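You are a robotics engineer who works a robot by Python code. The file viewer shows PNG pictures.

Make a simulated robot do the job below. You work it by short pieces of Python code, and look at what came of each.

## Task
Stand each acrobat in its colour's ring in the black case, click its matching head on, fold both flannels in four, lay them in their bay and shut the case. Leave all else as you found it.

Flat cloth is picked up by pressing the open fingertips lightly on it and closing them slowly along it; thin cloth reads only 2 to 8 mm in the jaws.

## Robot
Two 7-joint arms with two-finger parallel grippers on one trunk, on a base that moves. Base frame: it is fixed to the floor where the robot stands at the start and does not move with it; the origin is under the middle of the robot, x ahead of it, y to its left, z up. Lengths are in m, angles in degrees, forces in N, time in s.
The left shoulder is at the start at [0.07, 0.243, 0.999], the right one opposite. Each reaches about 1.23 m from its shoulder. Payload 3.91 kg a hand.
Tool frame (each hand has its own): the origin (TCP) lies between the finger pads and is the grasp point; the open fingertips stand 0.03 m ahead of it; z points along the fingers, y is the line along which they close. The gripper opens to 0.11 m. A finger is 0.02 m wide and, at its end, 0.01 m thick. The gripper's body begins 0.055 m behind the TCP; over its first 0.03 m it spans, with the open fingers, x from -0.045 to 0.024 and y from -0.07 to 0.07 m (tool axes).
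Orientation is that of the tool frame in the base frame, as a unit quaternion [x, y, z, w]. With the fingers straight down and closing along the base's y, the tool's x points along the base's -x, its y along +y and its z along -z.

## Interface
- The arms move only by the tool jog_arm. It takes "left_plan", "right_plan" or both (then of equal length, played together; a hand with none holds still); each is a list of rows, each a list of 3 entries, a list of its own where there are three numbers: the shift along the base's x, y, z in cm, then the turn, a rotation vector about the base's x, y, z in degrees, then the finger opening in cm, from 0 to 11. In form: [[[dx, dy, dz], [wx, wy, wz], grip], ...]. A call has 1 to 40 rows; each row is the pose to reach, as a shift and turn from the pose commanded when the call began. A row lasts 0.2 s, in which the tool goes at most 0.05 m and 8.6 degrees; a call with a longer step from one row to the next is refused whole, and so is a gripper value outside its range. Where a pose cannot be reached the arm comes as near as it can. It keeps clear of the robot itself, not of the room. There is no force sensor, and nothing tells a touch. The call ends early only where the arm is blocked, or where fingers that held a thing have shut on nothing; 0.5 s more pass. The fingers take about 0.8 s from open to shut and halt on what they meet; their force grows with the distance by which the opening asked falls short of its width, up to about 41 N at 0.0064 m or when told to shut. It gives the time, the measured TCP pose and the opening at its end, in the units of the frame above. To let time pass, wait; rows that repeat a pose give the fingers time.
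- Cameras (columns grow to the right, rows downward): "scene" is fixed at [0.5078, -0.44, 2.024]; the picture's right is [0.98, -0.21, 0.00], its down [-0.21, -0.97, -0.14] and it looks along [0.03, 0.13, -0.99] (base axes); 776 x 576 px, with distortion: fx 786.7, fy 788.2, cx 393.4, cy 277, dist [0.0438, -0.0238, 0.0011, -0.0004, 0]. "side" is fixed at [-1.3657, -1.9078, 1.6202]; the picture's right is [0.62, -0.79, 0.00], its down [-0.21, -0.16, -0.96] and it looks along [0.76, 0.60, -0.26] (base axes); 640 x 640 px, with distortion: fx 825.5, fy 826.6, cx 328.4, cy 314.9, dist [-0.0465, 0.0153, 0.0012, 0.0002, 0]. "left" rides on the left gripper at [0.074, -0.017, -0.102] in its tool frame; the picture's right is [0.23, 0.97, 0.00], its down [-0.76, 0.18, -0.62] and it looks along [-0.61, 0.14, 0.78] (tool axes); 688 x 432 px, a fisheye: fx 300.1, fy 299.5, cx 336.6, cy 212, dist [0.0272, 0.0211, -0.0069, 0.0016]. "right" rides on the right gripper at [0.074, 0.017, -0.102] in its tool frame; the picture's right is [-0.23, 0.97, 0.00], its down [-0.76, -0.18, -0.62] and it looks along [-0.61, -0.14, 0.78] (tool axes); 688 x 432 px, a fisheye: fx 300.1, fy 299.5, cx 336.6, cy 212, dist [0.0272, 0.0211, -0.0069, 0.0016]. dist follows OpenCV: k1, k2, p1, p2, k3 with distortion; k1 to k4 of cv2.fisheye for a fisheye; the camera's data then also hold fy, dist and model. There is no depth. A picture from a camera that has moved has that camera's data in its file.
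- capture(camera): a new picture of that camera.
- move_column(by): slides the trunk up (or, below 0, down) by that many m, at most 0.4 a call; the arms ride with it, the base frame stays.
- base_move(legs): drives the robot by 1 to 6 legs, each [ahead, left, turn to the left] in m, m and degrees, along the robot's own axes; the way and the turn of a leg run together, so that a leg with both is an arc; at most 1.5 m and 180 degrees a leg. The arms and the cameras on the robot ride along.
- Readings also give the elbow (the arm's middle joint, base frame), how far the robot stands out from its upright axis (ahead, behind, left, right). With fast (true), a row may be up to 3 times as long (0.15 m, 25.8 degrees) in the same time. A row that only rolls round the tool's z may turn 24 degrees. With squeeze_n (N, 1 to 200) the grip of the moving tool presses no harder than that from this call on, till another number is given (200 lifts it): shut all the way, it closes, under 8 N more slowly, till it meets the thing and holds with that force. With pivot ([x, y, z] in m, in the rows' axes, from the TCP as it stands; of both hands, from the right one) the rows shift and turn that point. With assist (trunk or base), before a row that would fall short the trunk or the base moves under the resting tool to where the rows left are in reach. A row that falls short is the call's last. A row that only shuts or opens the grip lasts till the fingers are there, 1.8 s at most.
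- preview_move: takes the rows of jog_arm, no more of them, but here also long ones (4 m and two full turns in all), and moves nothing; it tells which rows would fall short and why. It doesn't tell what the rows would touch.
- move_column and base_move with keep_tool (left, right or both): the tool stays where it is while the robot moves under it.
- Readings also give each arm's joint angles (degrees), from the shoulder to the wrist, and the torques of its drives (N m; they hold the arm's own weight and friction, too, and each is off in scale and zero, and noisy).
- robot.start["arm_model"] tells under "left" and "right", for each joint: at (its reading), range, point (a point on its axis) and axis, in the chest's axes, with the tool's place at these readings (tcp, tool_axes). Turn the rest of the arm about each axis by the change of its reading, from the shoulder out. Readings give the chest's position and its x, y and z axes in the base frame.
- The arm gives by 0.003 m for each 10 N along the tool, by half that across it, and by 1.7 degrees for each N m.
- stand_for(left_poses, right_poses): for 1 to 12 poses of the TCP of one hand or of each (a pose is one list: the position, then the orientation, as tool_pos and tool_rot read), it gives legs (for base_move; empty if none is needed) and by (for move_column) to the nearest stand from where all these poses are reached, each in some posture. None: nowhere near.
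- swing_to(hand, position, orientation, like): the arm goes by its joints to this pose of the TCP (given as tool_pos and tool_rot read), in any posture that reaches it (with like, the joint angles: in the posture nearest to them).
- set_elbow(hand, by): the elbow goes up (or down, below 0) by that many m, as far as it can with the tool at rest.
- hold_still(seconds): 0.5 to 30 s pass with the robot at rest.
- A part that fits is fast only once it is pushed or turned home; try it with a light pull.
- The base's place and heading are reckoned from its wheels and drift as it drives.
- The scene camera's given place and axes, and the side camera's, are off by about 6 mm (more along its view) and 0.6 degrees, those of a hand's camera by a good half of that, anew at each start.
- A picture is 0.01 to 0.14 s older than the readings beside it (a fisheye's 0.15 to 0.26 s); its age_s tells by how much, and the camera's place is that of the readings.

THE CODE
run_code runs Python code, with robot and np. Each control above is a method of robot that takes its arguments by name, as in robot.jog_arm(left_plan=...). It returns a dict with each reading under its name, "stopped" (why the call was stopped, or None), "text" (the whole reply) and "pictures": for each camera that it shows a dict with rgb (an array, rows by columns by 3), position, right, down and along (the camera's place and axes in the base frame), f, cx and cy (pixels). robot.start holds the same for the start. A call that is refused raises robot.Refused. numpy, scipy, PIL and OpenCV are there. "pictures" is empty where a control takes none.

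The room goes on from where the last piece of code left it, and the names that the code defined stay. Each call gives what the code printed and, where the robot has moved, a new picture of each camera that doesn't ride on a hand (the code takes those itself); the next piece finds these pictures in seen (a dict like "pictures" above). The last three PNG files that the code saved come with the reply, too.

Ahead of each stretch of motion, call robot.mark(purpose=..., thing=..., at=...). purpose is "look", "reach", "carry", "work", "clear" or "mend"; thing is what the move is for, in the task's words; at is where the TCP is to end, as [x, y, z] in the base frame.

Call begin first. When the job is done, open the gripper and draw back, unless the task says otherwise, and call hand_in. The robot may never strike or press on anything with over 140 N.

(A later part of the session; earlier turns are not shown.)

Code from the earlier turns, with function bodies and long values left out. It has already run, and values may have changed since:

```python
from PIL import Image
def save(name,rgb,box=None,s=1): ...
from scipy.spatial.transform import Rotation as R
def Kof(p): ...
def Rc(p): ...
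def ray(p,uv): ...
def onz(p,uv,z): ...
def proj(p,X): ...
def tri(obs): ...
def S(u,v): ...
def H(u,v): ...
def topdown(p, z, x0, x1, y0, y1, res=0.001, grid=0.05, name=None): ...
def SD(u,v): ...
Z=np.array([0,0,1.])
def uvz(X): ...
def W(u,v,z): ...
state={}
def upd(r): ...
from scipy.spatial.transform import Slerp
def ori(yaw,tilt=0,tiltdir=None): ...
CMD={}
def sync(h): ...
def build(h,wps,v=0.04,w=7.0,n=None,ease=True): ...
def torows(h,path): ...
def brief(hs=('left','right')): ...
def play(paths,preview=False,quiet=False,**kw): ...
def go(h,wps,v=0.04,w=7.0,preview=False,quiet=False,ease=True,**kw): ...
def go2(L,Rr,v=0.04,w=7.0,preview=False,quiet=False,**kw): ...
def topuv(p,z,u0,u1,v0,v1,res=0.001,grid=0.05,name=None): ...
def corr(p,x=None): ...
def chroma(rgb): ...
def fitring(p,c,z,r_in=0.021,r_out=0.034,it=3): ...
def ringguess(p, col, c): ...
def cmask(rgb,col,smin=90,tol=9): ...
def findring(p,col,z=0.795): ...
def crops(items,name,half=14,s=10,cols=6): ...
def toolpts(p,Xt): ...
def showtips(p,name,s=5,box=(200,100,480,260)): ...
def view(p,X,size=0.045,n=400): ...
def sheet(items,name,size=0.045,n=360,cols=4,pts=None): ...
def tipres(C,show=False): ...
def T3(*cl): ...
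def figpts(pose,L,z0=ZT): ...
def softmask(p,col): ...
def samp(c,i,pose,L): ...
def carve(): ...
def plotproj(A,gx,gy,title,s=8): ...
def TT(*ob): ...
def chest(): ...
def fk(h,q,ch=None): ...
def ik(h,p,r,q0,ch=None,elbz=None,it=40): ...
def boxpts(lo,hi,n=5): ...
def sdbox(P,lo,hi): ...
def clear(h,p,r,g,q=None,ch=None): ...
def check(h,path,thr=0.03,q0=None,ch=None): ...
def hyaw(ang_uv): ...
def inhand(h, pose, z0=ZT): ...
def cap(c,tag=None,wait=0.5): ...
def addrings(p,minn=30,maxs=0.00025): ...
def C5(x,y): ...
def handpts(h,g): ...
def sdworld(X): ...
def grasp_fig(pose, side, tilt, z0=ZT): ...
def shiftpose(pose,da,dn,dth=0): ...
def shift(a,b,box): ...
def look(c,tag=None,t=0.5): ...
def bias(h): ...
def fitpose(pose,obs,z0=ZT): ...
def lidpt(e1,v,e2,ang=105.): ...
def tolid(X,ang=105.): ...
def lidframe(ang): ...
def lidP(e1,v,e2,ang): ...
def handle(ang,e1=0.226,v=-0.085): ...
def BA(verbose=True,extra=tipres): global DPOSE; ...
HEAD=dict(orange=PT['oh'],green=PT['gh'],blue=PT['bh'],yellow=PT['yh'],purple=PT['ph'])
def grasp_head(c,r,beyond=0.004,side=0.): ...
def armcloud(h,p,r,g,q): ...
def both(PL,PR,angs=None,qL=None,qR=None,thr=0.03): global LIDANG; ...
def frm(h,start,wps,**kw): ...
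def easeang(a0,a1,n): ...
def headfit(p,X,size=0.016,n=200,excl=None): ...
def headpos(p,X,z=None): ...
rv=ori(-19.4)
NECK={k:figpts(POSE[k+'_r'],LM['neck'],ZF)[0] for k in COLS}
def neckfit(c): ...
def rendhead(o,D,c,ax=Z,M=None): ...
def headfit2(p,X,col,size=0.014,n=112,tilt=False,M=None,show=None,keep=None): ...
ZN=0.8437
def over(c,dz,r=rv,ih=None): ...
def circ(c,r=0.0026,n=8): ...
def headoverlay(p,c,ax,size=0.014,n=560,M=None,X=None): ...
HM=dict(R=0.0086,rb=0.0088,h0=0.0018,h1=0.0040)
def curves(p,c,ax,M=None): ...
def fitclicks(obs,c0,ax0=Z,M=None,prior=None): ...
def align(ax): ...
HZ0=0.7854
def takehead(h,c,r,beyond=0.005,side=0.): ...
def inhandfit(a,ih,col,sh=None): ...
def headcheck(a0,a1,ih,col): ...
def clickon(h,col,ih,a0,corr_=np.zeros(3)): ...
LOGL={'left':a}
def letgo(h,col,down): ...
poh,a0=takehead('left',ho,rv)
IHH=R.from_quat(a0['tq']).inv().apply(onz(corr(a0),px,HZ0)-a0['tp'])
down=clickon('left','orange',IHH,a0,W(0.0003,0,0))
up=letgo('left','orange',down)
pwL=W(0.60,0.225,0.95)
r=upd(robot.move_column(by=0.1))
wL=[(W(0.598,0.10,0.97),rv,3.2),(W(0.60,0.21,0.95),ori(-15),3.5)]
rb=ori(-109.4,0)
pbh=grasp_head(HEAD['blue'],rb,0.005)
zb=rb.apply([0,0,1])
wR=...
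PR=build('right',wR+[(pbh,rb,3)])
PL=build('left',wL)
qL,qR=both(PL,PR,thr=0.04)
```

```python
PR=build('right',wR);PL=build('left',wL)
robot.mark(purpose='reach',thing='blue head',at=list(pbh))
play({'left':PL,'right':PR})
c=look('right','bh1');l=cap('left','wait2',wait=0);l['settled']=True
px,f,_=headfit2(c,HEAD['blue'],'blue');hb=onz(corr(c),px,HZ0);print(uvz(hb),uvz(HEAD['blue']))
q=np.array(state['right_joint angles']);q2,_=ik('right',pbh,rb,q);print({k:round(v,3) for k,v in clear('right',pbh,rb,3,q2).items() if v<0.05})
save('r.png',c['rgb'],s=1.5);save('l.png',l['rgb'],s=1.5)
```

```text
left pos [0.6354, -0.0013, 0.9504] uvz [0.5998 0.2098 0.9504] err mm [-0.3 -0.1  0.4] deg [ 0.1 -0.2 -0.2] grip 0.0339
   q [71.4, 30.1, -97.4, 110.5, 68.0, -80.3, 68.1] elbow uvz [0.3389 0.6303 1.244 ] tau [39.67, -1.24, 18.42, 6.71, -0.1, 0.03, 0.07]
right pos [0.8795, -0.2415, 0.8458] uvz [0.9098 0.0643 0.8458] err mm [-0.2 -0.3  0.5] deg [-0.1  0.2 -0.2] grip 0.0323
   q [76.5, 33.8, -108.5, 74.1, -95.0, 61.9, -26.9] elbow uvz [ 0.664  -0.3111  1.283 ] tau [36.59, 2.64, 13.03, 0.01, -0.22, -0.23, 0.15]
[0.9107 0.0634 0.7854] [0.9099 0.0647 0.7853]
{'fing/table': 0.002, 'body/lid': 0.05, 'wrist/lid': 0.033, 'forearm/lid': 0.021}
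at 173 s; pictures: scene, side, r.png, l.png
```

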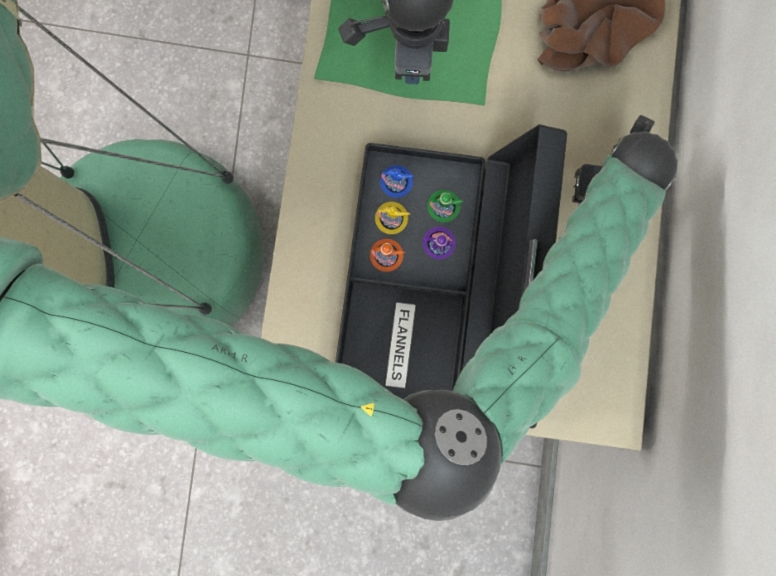

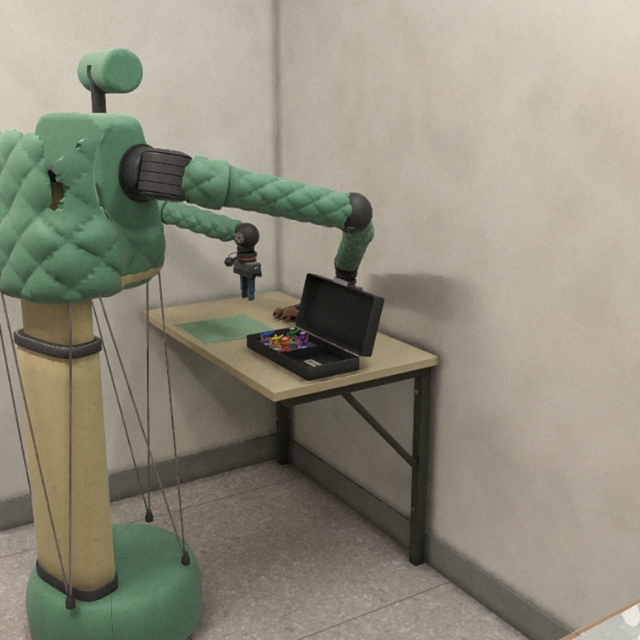

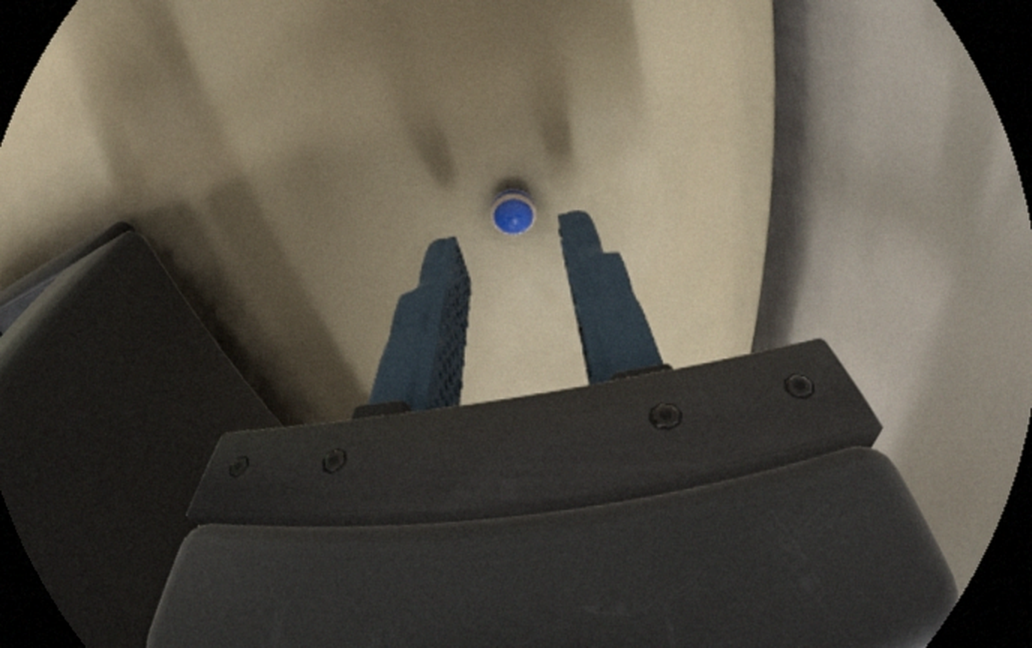

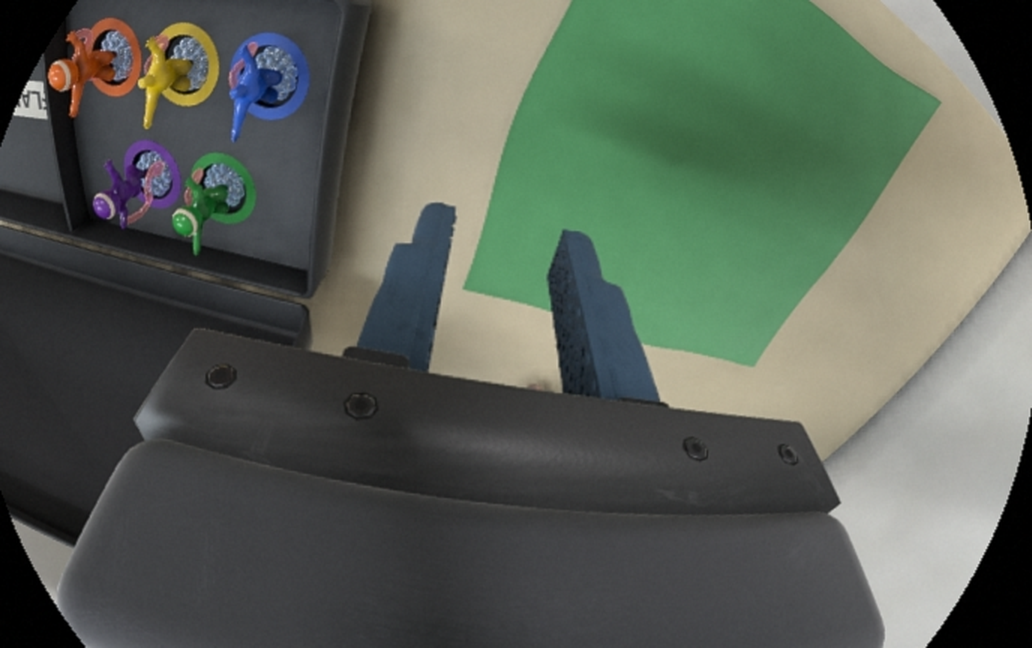

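```python
hb=W(0.9105,0.0639,HZ0)
pbh,a0=takehead('right',hb,rb)
px,_,_=headfit2(a0,hb,'blue');IHH=R.from_quat(a0['tq']).inv().apply(onz(corr(a0),px,HZ0)-a0['tp']);print('in tool',IHH)
assert 0.015<state['right_grip_width']<0.019
IHH[1]=0.
wR=[(pbh+W(0.003,0,0.06),rb,None,0.025),(W(0.905,0.06,1.0),ori(-103),None),(W(0.82,0.04,1.09),ori(-75),None),(W(0.68,0.04,1.06),ori(-40),None),(over('blue',0.075)+W(0.008,-0.01,0),rv,None),(over('blue',0.025),rv,None,0.025)]
both([tuple(CMD['left'])],build('right',wR),thr=0.035)
Image.fromarray(headoverlay(a0,toolpts(a0,IHH),Z)).save('b.png')
```

```text
right pos [0.88, -0.2422, 0.8104] uvz [0.9105 0.0639 0.8104] err mm [-0.1 -0.1  0.5] deg [ 0.1  0.2 -0.2] grip 0.0168
   q [73.9, 32.4, -108.3, 70.8, -95.2, 60.0, -28.3] elbow uvz [ 0.6613 -0.3004  1.261 ] tau [36.27, 3.45, 13.42, -0.21, -0.04, 0.01, 0.11]
in tool [-0.0006 -0.      0.0249]
22 rows ik err 0.0001 [ 71.  30. -97. 109.  69. -80.  68.] [  79.   41. -116.  117. -114.   65.  -77.] elbows [0.348  0.6313 1.2383] [ 0.6586 -0.3721  1.3087] {'r:fing/table': (0.012, 0), 'r:body/lid': (0.031, 4), 'r:forearm/lid': (0.028, 0), 'arms': (0.022, 21)}
at 176 s; pictures: scene, side, b.png
```

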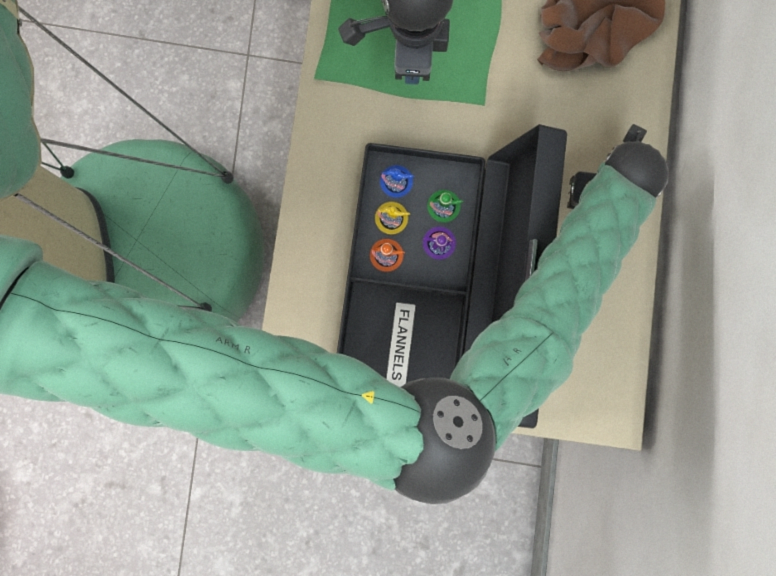

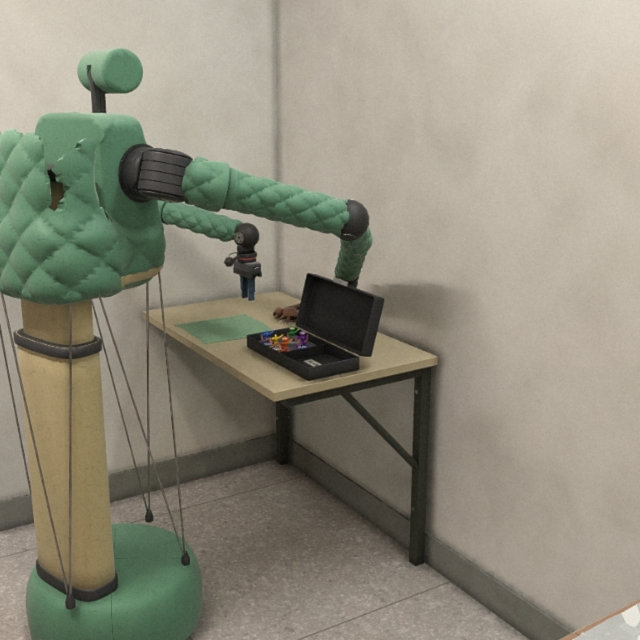

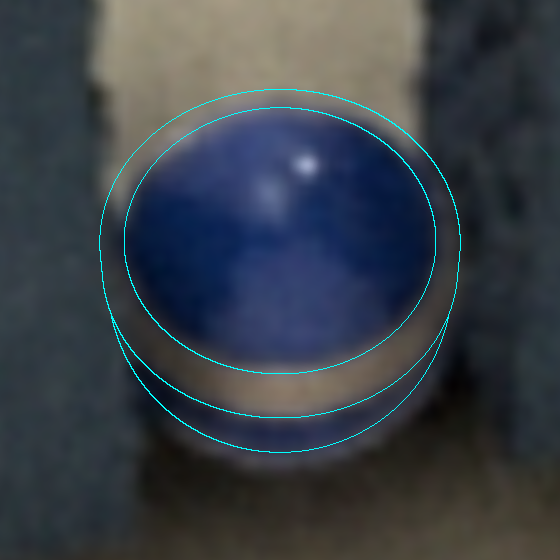

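```python
PR=build('right',wR);PL=build('left',[(W(0.625,0.245,0.95),None,None,0.008)])
both(PL,PR,thr=0.035)
robot.mark(purpose='carry',thing='blue head',at=list(over('blue',0.0)))
play({'left':PL,'right':PR})
a=look('right','bn1');b=cap('left','bn1',wait=0);headcheck(a0,a,IHH,'blue');LOGL['right']=a
hc=toolpts(a,IHH);print(uvz(hc),uvz(NECK['blue']))
pick=sheet([(x,NECK['blue']+[0,0,0.01],'blue',[NECK['blue'],hc]+circ(NECK['blue'])) for x in(a,b)],'a.png',size=0.022,n=750,cols=2)
Image.fromarray(np.hstack([headoverlay(x,toolpts(x,IHH),Z) for x in(a0,a)])).save('b.png')
```

```text
22 rows ik err 0.0001 [ 72.  31. -97. 106.  70. -79.  63.] [  79.   41. -116.  117. -114.   65.  -77.] elbows [0.3396 0.6424 1.2462] [ 0.6586 -0.3721  1.3087] {'r:fing/table': (0.012, 0), 'r:body/lid': (0.031, 4), 'r:forearm/lid': (0.028, 0), 'arms': (0.057, 21)}
left pos [0.6708, 0.0237, 0.9509] uvz [0.6248 0.2452 0.9509] err mm [-0.1  0.2  0.9] deg [ 0.1 -0.2 -0.2] grip 0.0339
   q [72.0, 31.7, -96.7, 107.2, 69.5, -79.3, 63.2] elbow uvz [0.3295 0.6419 1.252 ] tau [40.87, 0.0, 18.87, 6.28, -0.14, 0.07, 0.17]
right pos [0.5833, -0.1303, 0.8942] uvz [0.5935 0.0708 0.8942] err mm [-0.1  0.6  0.6] deg [-0.2  0.2 -0.2] grip 0.0168
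   q [79.8, 40.8, -116.2, 117.6, -114.3, 65.7, -76.4] elbow uvz [ 0.6528 -0.3755  1.312 ] tau [27.93, 1.86, 12.55, 5.24, -0.21, -0.22, 0.08]
head px at grasp/now [341.3249 172.2036] [341.0955 171.7028]
[0.5941 0.0706 0.8696] [0.5944 0.0703 0.8437]
at 181 s; pictures: scene, side, a.png, b.png
```

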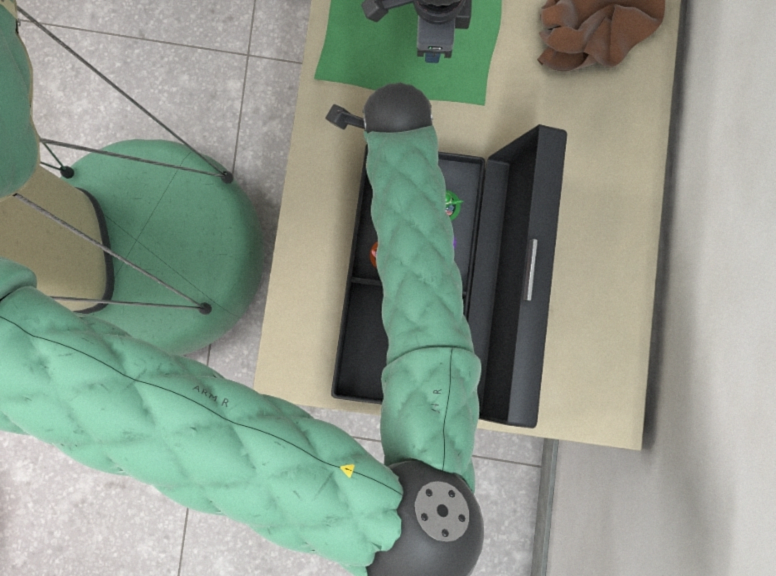

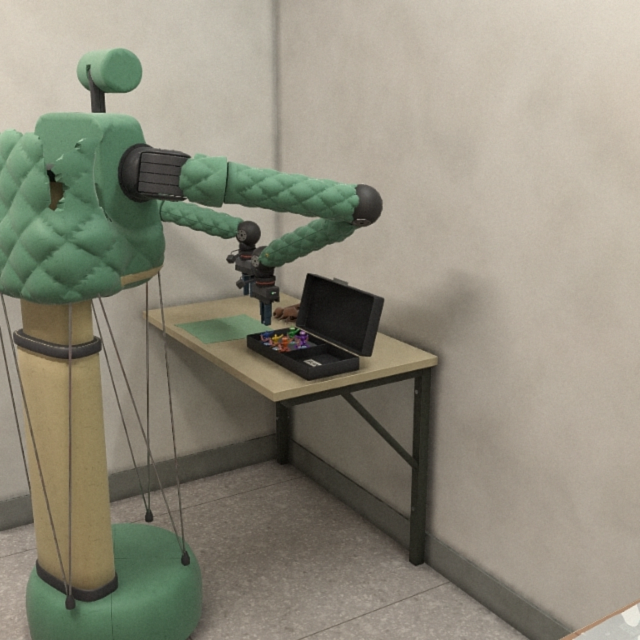

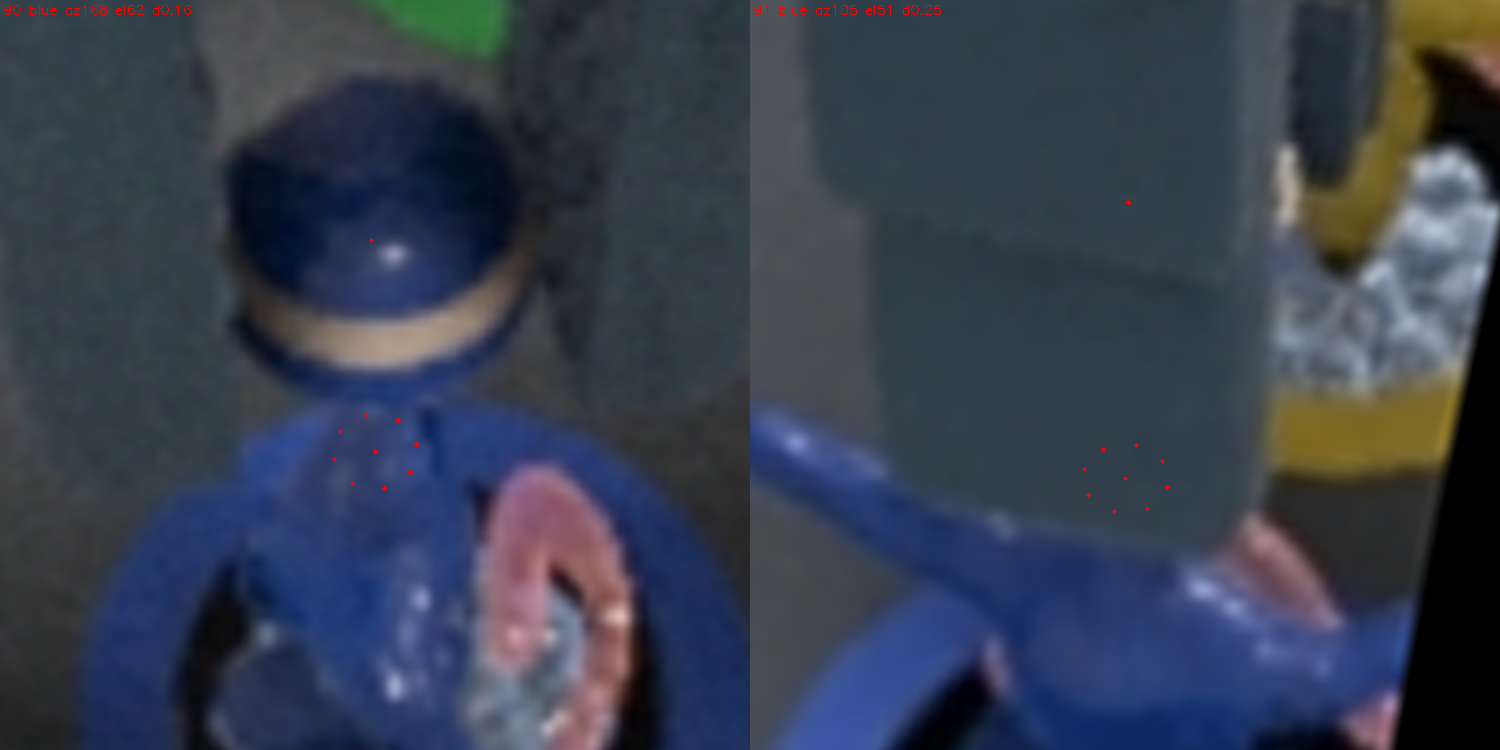

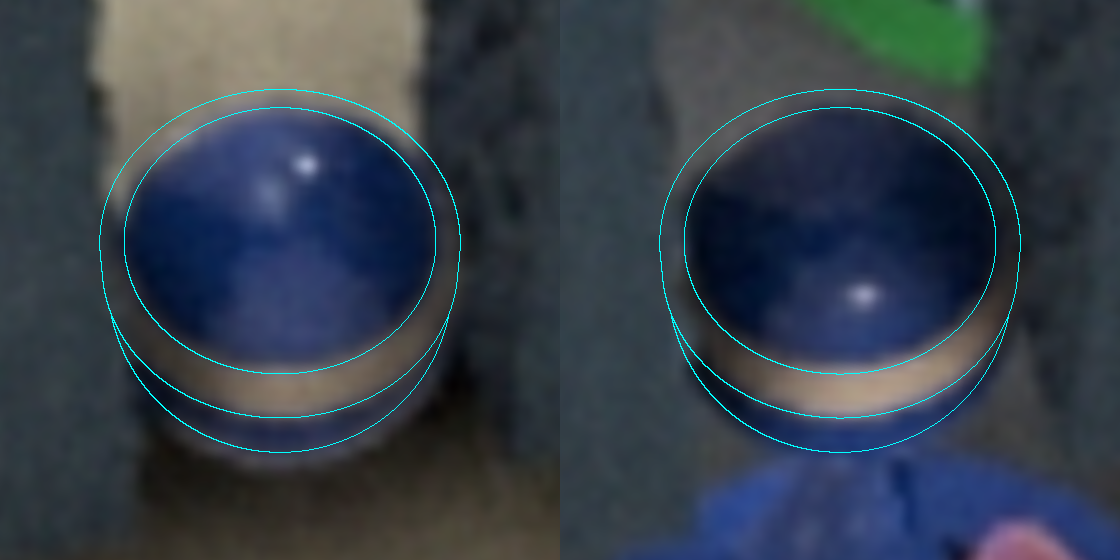

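```python
down=clickon('right','blue',IHH,a0,W(0.0004,0.0002,0))
```

```text
inserted: err [0.2 0.5 0.9] head px [array([341.3249, 172.2036]), array([340.7872, 171.2475])]
pressed: err [0.2 0.5 3.9] head centre [0.5952 0.0706 0.8426] px [341.3846 172.153 ] 0.0168
right pos [0.5837, -0.1316, 0.8713] uvz [0.5943 0.0698 0.8713] err mm [-0.3 -0.4  0.3] deg [-0.2  0.2 -0.2] grip 0.0168
   q [78.6, 40.1, -117.2, 115.9, -115.6, 64.2, -76.4] elbow uvz [ 0.653  -0.3701  1.301 ] tau [28.94, 1.38, 12.91, 5.54, -0.11, -0.08, 0.14]
at 186 s; pictures: scene, side, a.png
```

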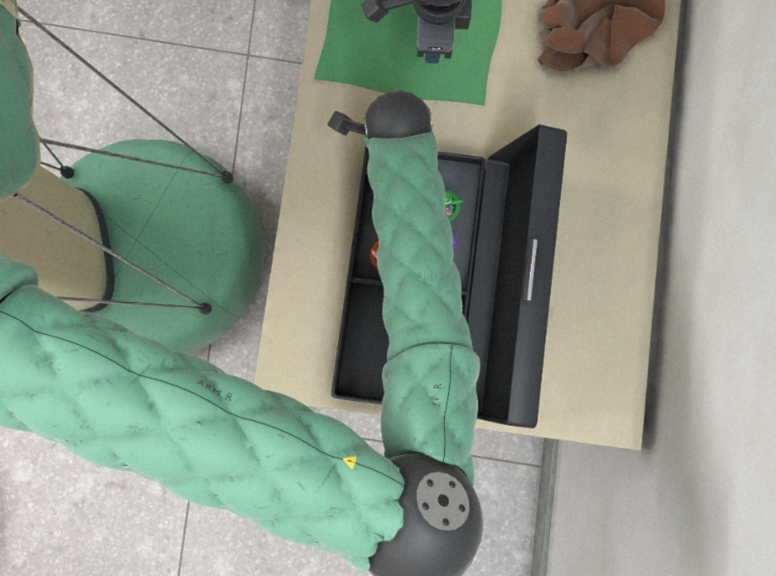

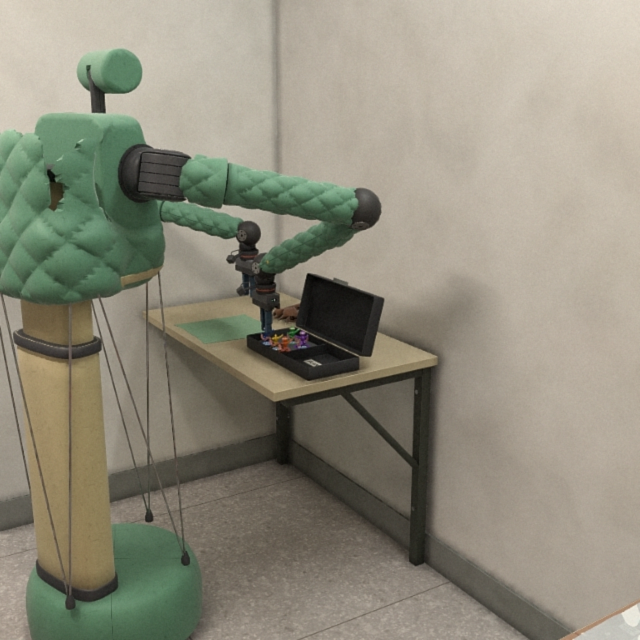

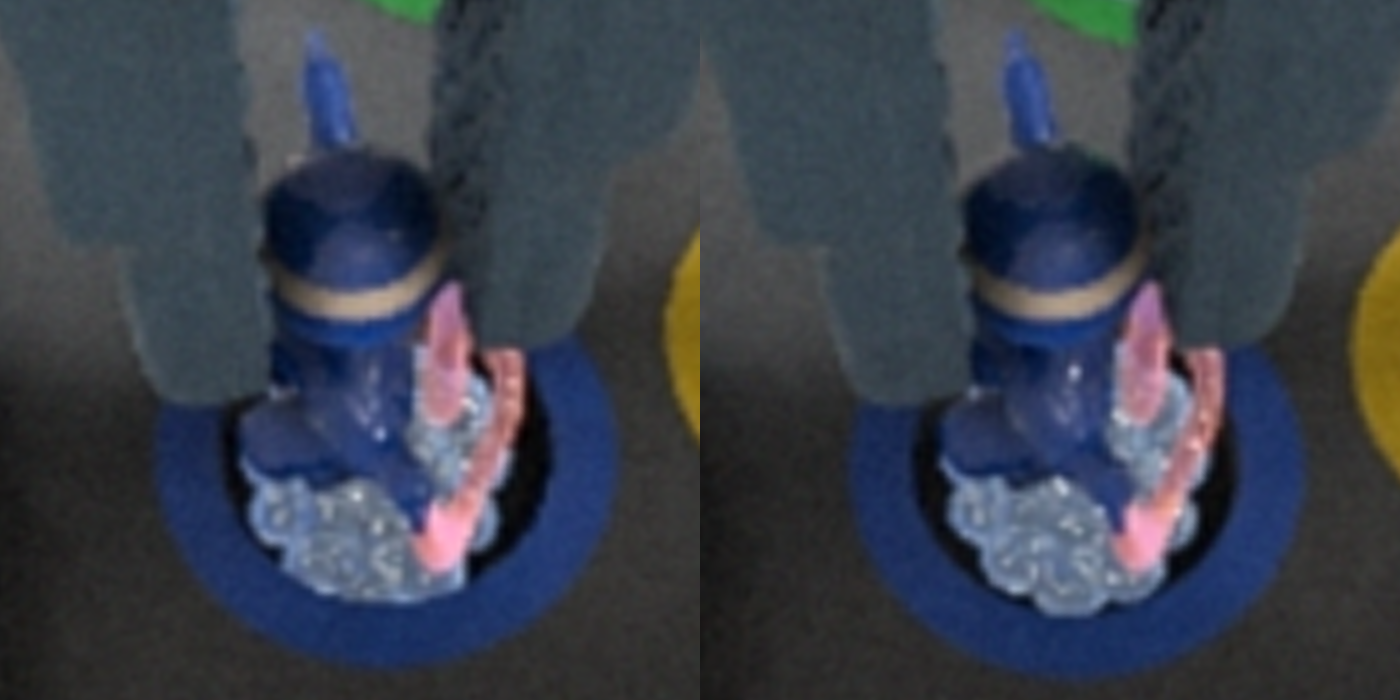

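```python
up=letgo('right','blue',down)
ry=ori(-199.4,16);zy=ry.apply([0,0,1]);pyh=grasp_head(HEAD['yellow'],ry,0.004,-0.002)
wR=[(up,rv,3.0,0.02),(W(0.61,-0.01,0.975),ori(-45),3.2),(W(0.69,-0.09,1.085),ori(-95),3.2),(W(0.82,-0.115,1.10),ori(-150,4),3.2),(W(0.895,-0.11,1.0),ori(-195,12),3.2),(pyh-0.09*zy+W(0.006,0,0),ry,3.2),(pyh-0.035*zy,ry,3.2,0.03)]
PR=build('right',wR+[(pyh,ry,3)]);both([tuple(CMD['left'])],PR,thr=0.04);play({'right':PR},preview=True)
```

```text
34 rows ik err 0.0002 [ 72.  31. -97. 106.  70. -79.  63.] [  72.   46. -107.   76.  -82.   68.   47.] elbows [0.3384 0.6418 1.2454] [ 0.6279 -0.4211  1.2669] {'r:fing/case': (0.029, 0), 'r:fing/table': (0.001, 33), 'r:body/lid': (0.037, 33), 'r:cam/wall': (0.007, 28), 'r:wrist/lid': (0.03, 33), 'r:forearm/lid': (0.014, 33), 'arms': (0.057, 1)}
right hand would fall short: row 31, 32, 33, 34 (row 31: joint 7 at its end (1 is at the shoulder); short by 0.013 m and 134.0 degrees; another posture of the arm reaches the last pose; with assist the robot looks for a place from which the rows are in reach)
at 187 s; pictures: scene, side
```

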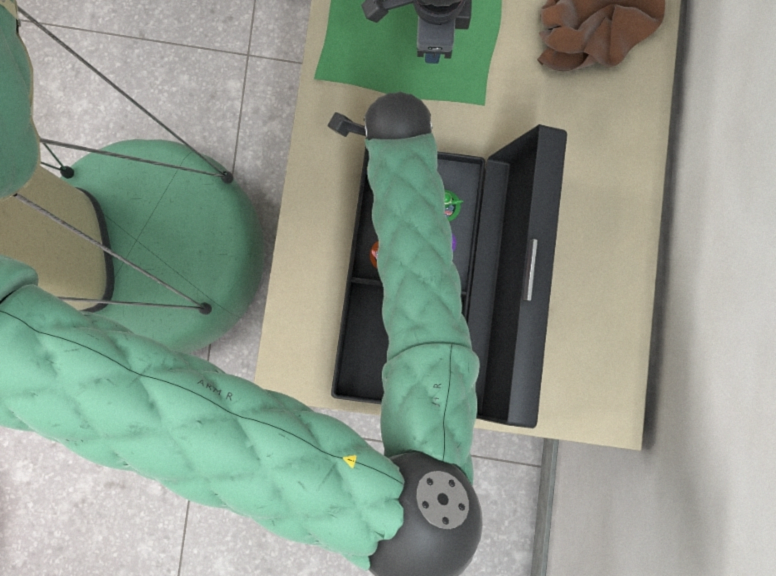

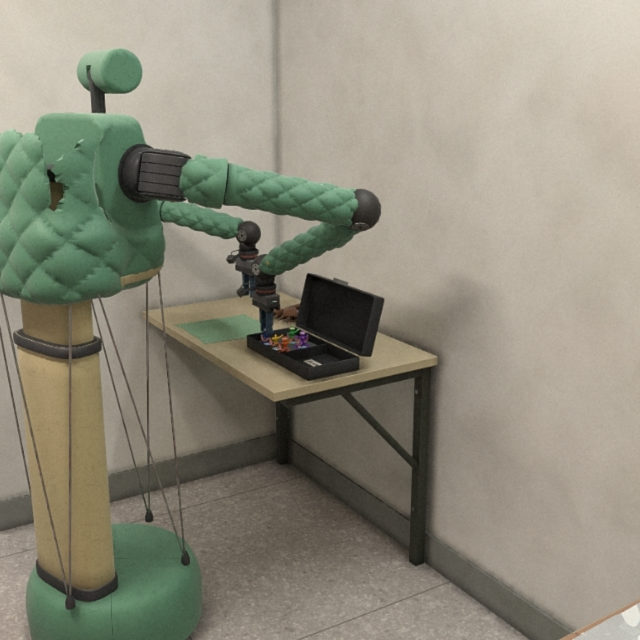

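```python
def torows(h,path):
    p0,r0,g0=CMD[h];rows=[];prev=np.zeros(3)
    for p,r,g in path:
        w=np.degrees((r*r0.inv()).as_rotvec());n=np.linalg.norm(w)
        if n>1e-6 and np.linalg.norm(w-360*w/n-prev)<np.linalg.norm(w-prev): w=w-360*w/n
        prev=w;rows.append([[float(x) for x in (p-p0)*100],[float(x) for x in w],float(np.clip(g,0,11))])
    return rows
ry=ori(-199.4,19);zy=ry.apply([0,0,1]);pyh=grasp_head(HEAD['yellow'],ry,0.0038,-0.0025)
wR=[(up,rv,3.0,0.02),(W(0.61,-0.01,0.975),ori(-45),3.2),(W(0.69,-0.09,1.085),ori(-95),3.2),(W(0.81,-0.115,1.10),ori(-145,4),3.2),(W(0.868,-0.11,1.0),ori(-190,13),3.2),(pyh-0.09*zy+W(-0.016,0,0),ry,3.2),(pyh-0.035*zy,ry,3.2,0.03)]
PR=build('right',wR+[(pyh,ry,3)]);both([tuple(CMD['left'])],PR,thr=0.04);r=play({'right':PR},preview=True)
if 'every row' in r['text']:
    robot.mark(purpose='reach',thing='yellow head',at=list(pyh))
    go('right',wR)
    c=look('right','yh1')
    px,f,_=headfit2(c,HEAD['yellow'],'yellow');hy=onz(corr(c),px,HZ0);print(uvz(hy),uvz(HEAD['yellow']))
    q=np.array(state['right_joint angles']);q2,_=ik('right',pyh,ry,q);print({k:round(v,3) for k,v in clear('right',pyh,ry,3,q2).items() if v<0.05})
    save('r.png',c['rgb'],s=1.5);Image.fromarray(headoverlay(c,hy,Z)).save('b.png')
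```

```text
33 rows ik err 0.0002 [ 72.  31. -97. 106.  70. -79.  63.] [  71.   45. -107.   74.  -80.   70.   45.] elbows [0.3384 0.6418 1.2454] [ 0.6303 -0.4139  1.2638] {'r:fing/lid': (0.021, 25), 'r:fing/case': (0.029, 0), 'r:fing/table': (0.001, 32), 'r:body/lid': (0.018, 28), 'r:cam/wall': (0.023, 29), 'r:forearm/lid': (0.018, 32), 'arms': (0.057, 1)}
every row is in reach
right pos [0.7819, -0.3902, 0.8447] uvz [ 0.8671 -0.1083  0.8447] err mm [-0.  -0.2  0.6] deg [ 0.1  0.  -0.2] grip 0.0307
   q [74.2, 47.0, -106.4, 77.1, -79.7, 72.3, 46.4] elbow uvz [ 0.6256 -0.4307  1.284 ] tau [32.33, 7.22, 13.34, -0.1, 0.06, 0.17, 0.17]
[ 0.8491 -0.1087  0.7854] [ 0.8495 -0.1081  0.7854]
{'fing/table': 0.001, 'body/lid': 0.04, 'cam/wall': 0.036, 'flange/lid': 0.048, 'wrist/lid': 0.041, 'forearm/lid': 0.018}
at 195 s; pictures: scene, side, r.png, b.png
```

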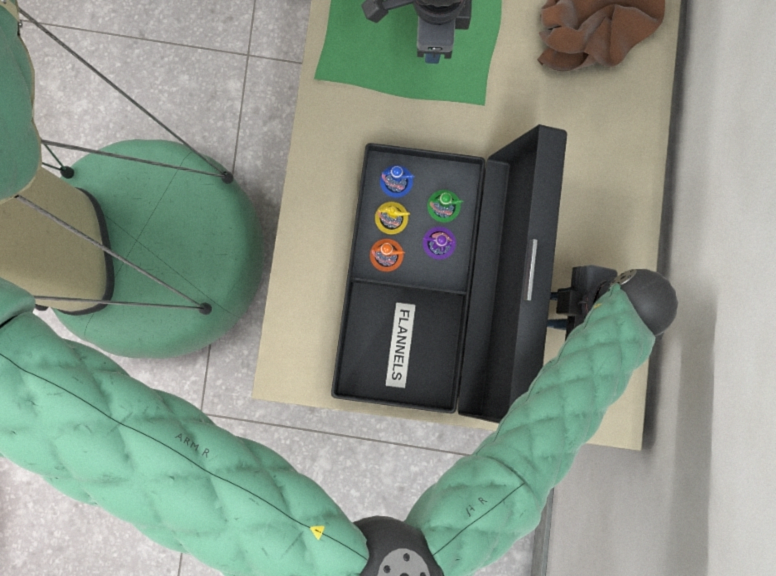

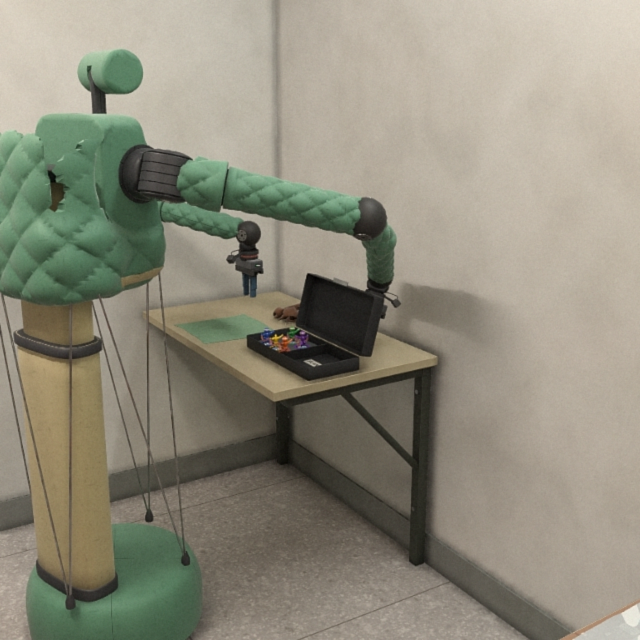

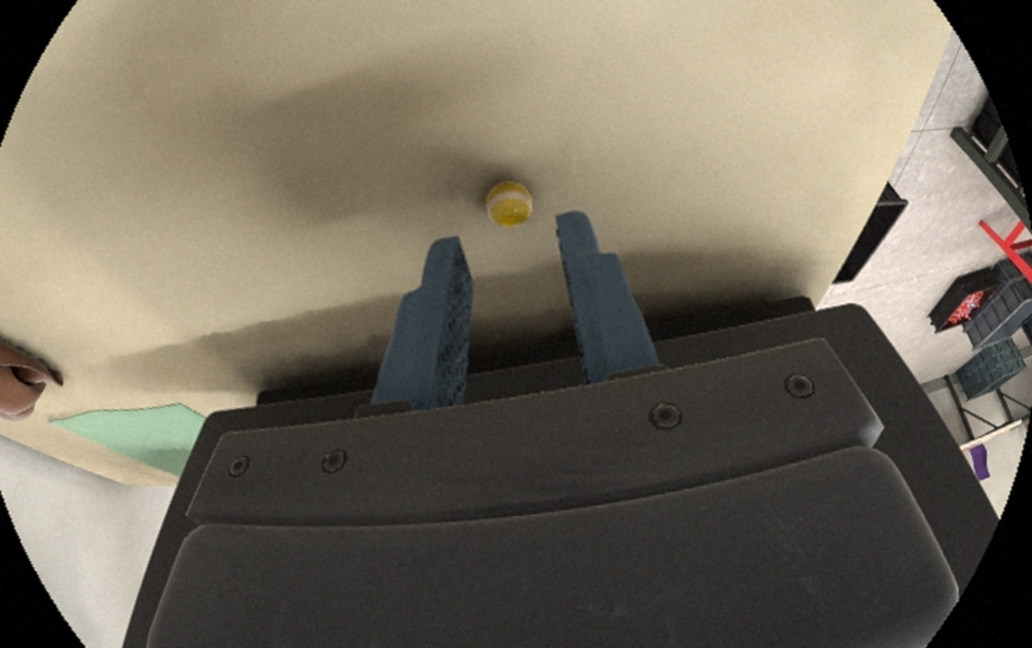

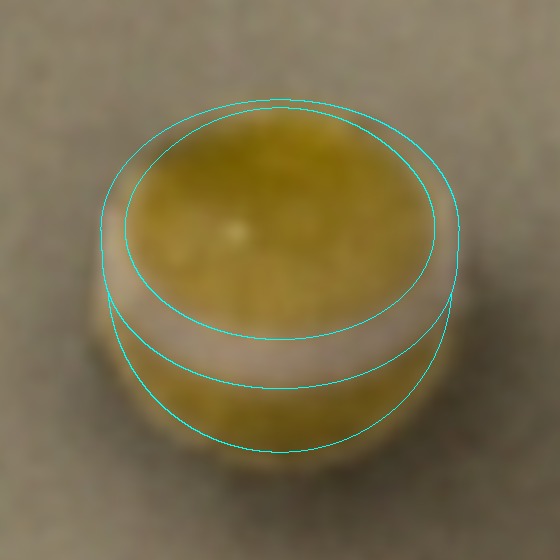

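```python
hy=W(0.8497,-0.1086,HZ0)
pyh,a0=takehead('right',hy,ry,0.0038,-0.0025)
px,_,_=headfit2(a0,hy,'yellow');IHH=R.from_quat(a0['tq']).inv().apply(onz(corr(a0),px,HZ0)-a0['tp']);print('in tool',IHH)
assert 0.015<state['right_grip_width']<0.019
IHH[1]=0.
ry2=ori(-19.4,19)
wR=[(pyh-0.05*zy+W(-0.004,0,0),ry,None,0.025),(W(0.868,-0.11,0.99),ori(-192,16),None),(W(0.82,-0.11,1.10),ori(-150,17),None),(W(0.70,-0.08,1.085),ori(-95,19),None),(W(0.61,-0.02,0.985),ori(-40,19),None),(over('yellow',0.06,ry2),ry2,None),(over('yellow',0.027,ry2),ry2,None,0.02)]
PR=build('right',wR);both([tuple(CMD['left'])],PR,thr=0.035);r=play({'right':PR},preview=True)
if 'every row' in r['text']:
    robot.mark(purpose='carry',thing='yellow head',at=list(over('yellow',0.0,ry2)))
    go('right',wR)
    a=look('right','yn1');b=cap('left','yn1',wait=0);headcheck(a0,a,IHH,'yellow');LOGL['right']=a
    hc=toolpts(a,IHH);print(uvz(hc),uvz(NECK['yellow']))
    pick=sheet([(x,NECK['yellow']+[0,0,0.012],'yellow',[NECK['yellow'],hc]+circ(NECK['yellow'])) for x in(a,b)],'a.png',size=0.024,n=750,cols=2)
    Image.fromarray(np.hstack([headoverlay(x,toolpts(x,IHH),Z) for x in(a0,a)])).save('b.png')
```

```text
right pos [0.7712, -0.387, 0.8116] uvz [ 0.856  -0.1089  0.8116] err mm [-0.  -0.4  1.2] deg [ 0.4  0.3 -0.3] grip 0.0168
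   q [71.7, 46.2, -106.4, 75.7, -80.0, 70.4, 45.7] elbow uvz [ 0.6226 -0.4253  1.266 ] tau [30.86, 8.17, 12.52, -1.57, -0.16, 0.07, 0.09]
in tool [ 0.0022 -0.0004  0.0272]
33 rows ik err 0.0002 [ 72.  31. -97. 106.  70. -79.  63.] [  83.   44. -125.  126. -140.   70.  -62.] elbows [0.3382 0.6417 1.2452] [ 0.6497 -0.4046  1.328 ] {'r:fing/lid': (0.024, 6), 'r:fing/table': (0.011, 0), 'r:body/lid': (0.02, 3), 'r:cam/wall': (0.024, 3), 'r:forearm/lid': (0.027, 0), 'arms': (0.112, 22)}
every row is in reach
right pos [0.5585, -0.1857, 0.8977] uvz [0.5885 0.0104 0.8977] err mm [-0.4 -0.1  0.6] deg [ 0.2  0.  -0.4] grip 0.0166
   q [83.1, 44.1, -125.6, 126.7, -140.3, 70.5, -60.2] elbow uvz [ 0.6444 -0.406   1.333 ] tau [26.26, 1.01, 11.3, 6.76, -0.44, 0.06, 0.09]
head px at grasp/now [340.051  165.0645] [339.2955 164.3945]
[0.5959 0.0107 0.8712] [0.5956 0.0106 0.8437]
at 206 s; pictures: scene, side, a.png, b.png
```

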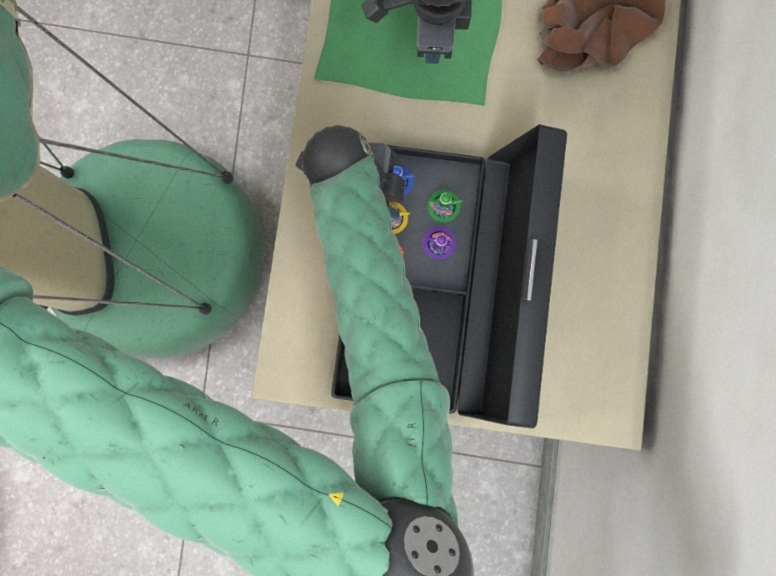

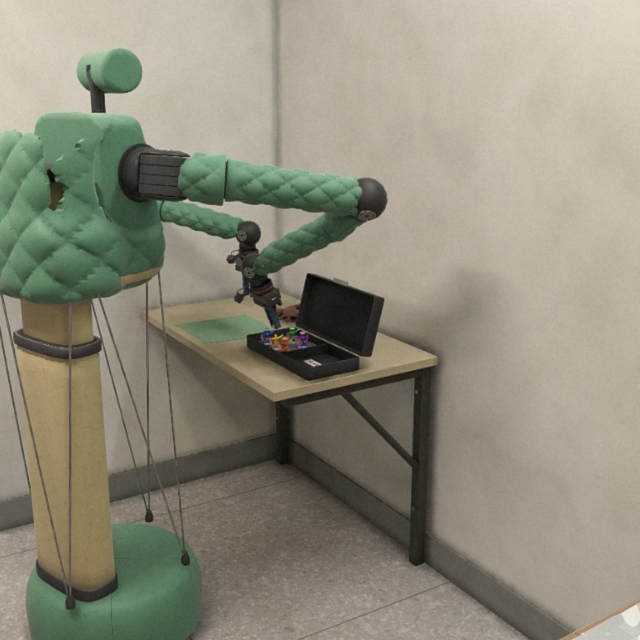

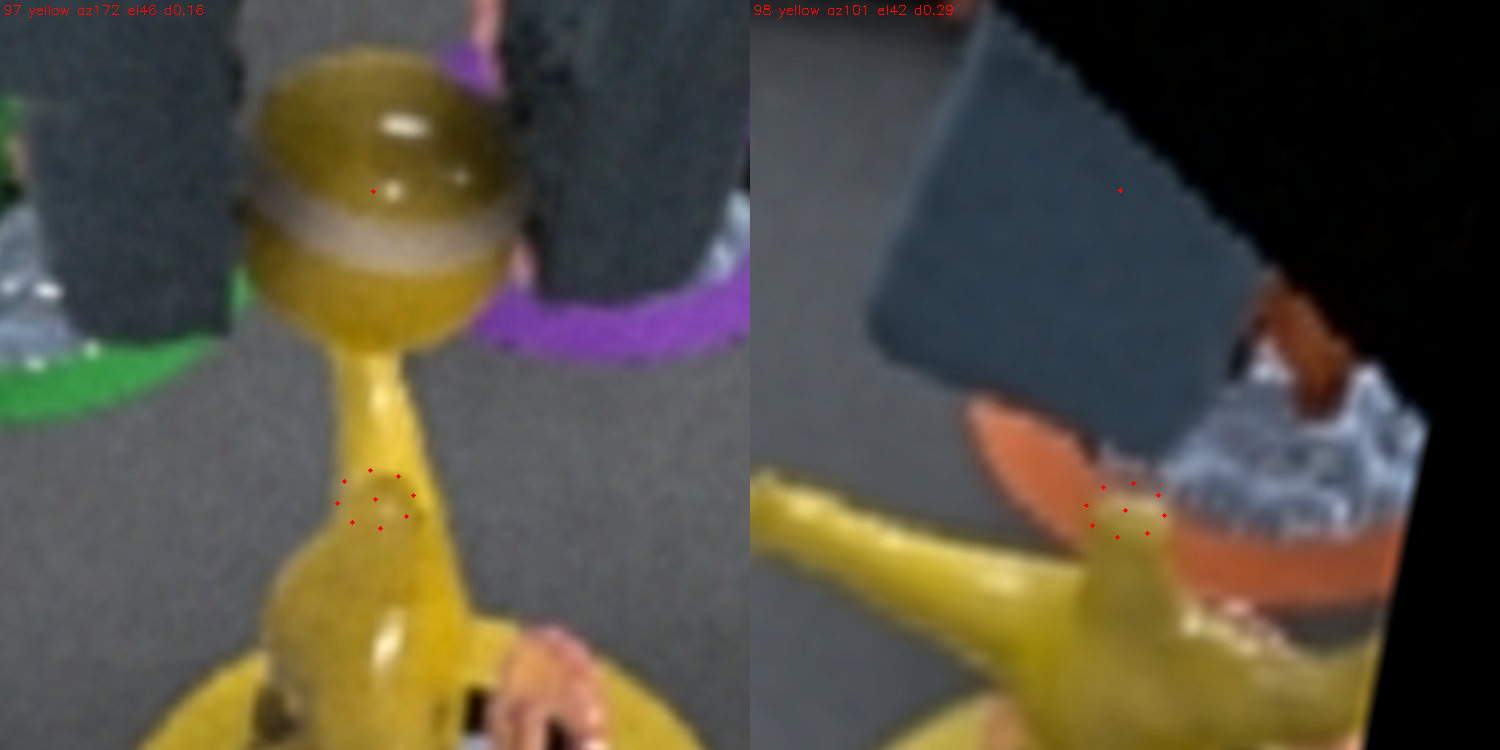

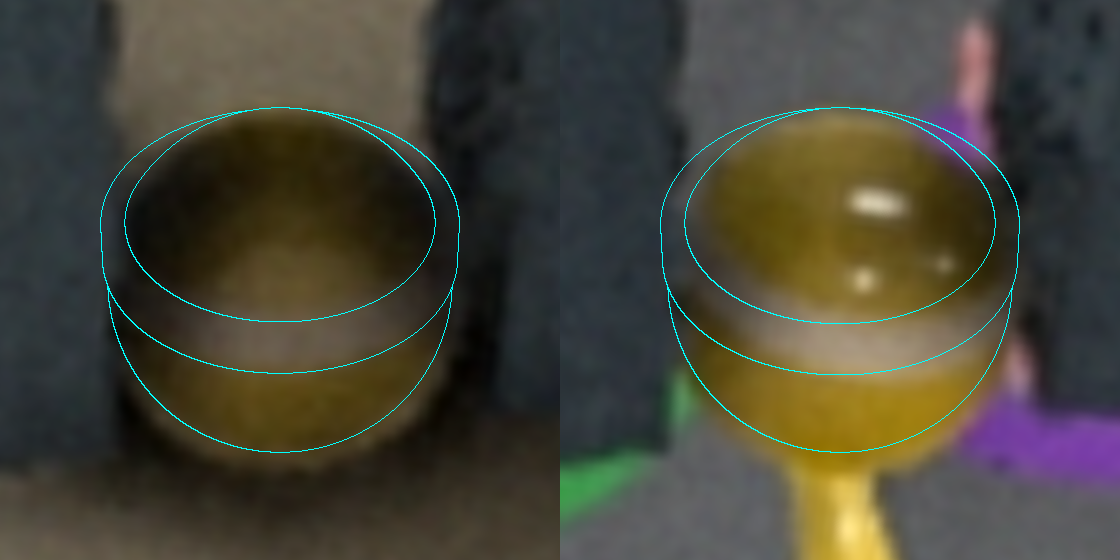

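```python
HM2=dict(R=0.0091,rb=0.0091,h0=0.0024,h1=0.0050)
rt=R.from_quat(a['tq'])
obs=[('sil',pick(*xy)) for xy in[(375,48),(310,68),(385,353),(248,240),(280,310),(505,270),(470,318),(330,343),(430,342)]]+\
 [('top',pick(*xy)) for xy in[(262,160),(300,192),(350,213),(410,227),(470,222),(505,198)]]+\
 [('bot',pick(*xy)) for xy in[(258,205),(295,238),(350,265),(410,277),(470,265),(512,235)]]
def pri(c,ax):
    t=rt.inv().apply(c-a['tp']);return [t[1]/0.0006*0.3,(t[2]-0.0277)/0.001*0.3]
for M in(HM,HM2):
    c1,ax1,e=fitclicks(obs,hc,Z,M,pri);print(uvz(c1),uvz(ax1),np.degrees(np.arccos(ax1[2])),np.round(e,2),rt.inv().apply(c1-a['tp']))
# the same model on a head known to be upright
Image.fromarray(np.hstack([headoverlay(a,c1,ax1,M=HM2),headoverlay(c,W(0.8497,-0.1087,HZ0),Z,M=HM2),headoverlay(a0,W(0.8500,-0.1090,HZ0),Z,M=HM2)])).save('b.png')
```

```text
[0.5948 0.0105 0.8713] [ 0.0718 -0.1675  0.9832] 10.502828002984725 [ 0.46  0.28  0.35 -0.5   0.1  -0.14  0.12  0.25  0.22  0.31 -0.04 -0.21 -0.04  0.1  -0.06 -0.27 -0.13  0.11  0.3   0.04 -0.28 -0.12 -0.3 ] [ 0.0032 -0.0002  0.0267]
[0.5966 0.0101 0.8699] [-0.0297 -0.1349  0.9904] 7.9369582082696954 [-0.12 -0.22  0.21 -0.7  -0.03 -0.49 -0.13  0.14  0.03  0.64  0.18 -0.1   0.09  0.36  0.24 -0.34 -0.35 -0.2   0.04 -0.12 -0.34 -0.3   0.28] [ 0.0019 -0.0006  0.0286]
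at 206 s; pictures: b.png
```

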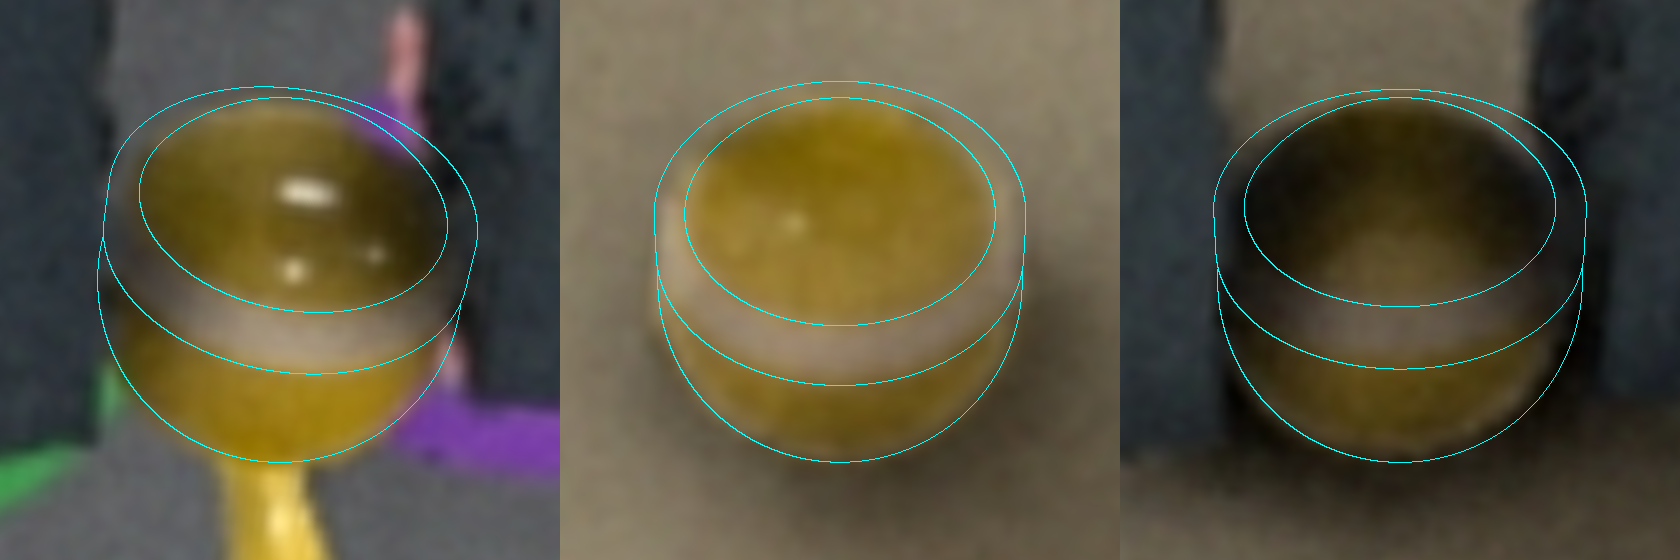

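```python
ihy=np.array([0.0026,-0.0003,0.0277]);axy=W(0.0,-0.148,0.989);axy/=np.linalg.norm(axy)
NECK['yellow']=W(0.5954,0.0101,ZN)
r3=align(axy)*CMD['right'][1];b_=bias('right');rs_=Slerp([0,1],R.concatenate([CMD['right'][1],r3]))
play({'right':[(over('yellow',dz,rs_(t),ihy)-b_,rs_(t),0) for t,dz in[(0.45,0.024),(0.85,0.021),(1,0.0195)]]})
a=look('right','yn2');LOGL['right']=a;hc=toolpts(a,ihy);print(uvz(hc),uvz(NECK['yellow']))
pick=sheet([(a,NECK['yellow']+[0,0,0.008],'yellow',[NECK['yellow'],hc]+circ(NECK['yellow']))],'a.png',size=0.02,n=750,cols=1)
Image.fromarray(headoverlay(a,hc,Z,M=HM2)).save('b.png')
```

```text
right pos [0.5595, -0.1818, 0.8904] uvz [0.5881 0.0144 0.8904] err mm [-0.5  0.3  0.8] deg [-0.  -0.3 -0.4] grip 0.0166
   q [83.5, 39.5, -126.5, 124.4, -135.1, 77.2, -61.5] elbow uvz [ 0.6596 -0.3646  1.333 ] tau [27.56, 1.56, 10.79, 5.06, -0.34, 0.15, 0.16]
[0.595  0.0103 0.8636] [0.5954 0.0101 0.8437]
at 208 s; pictures: scene, side, a.png, b.png
```

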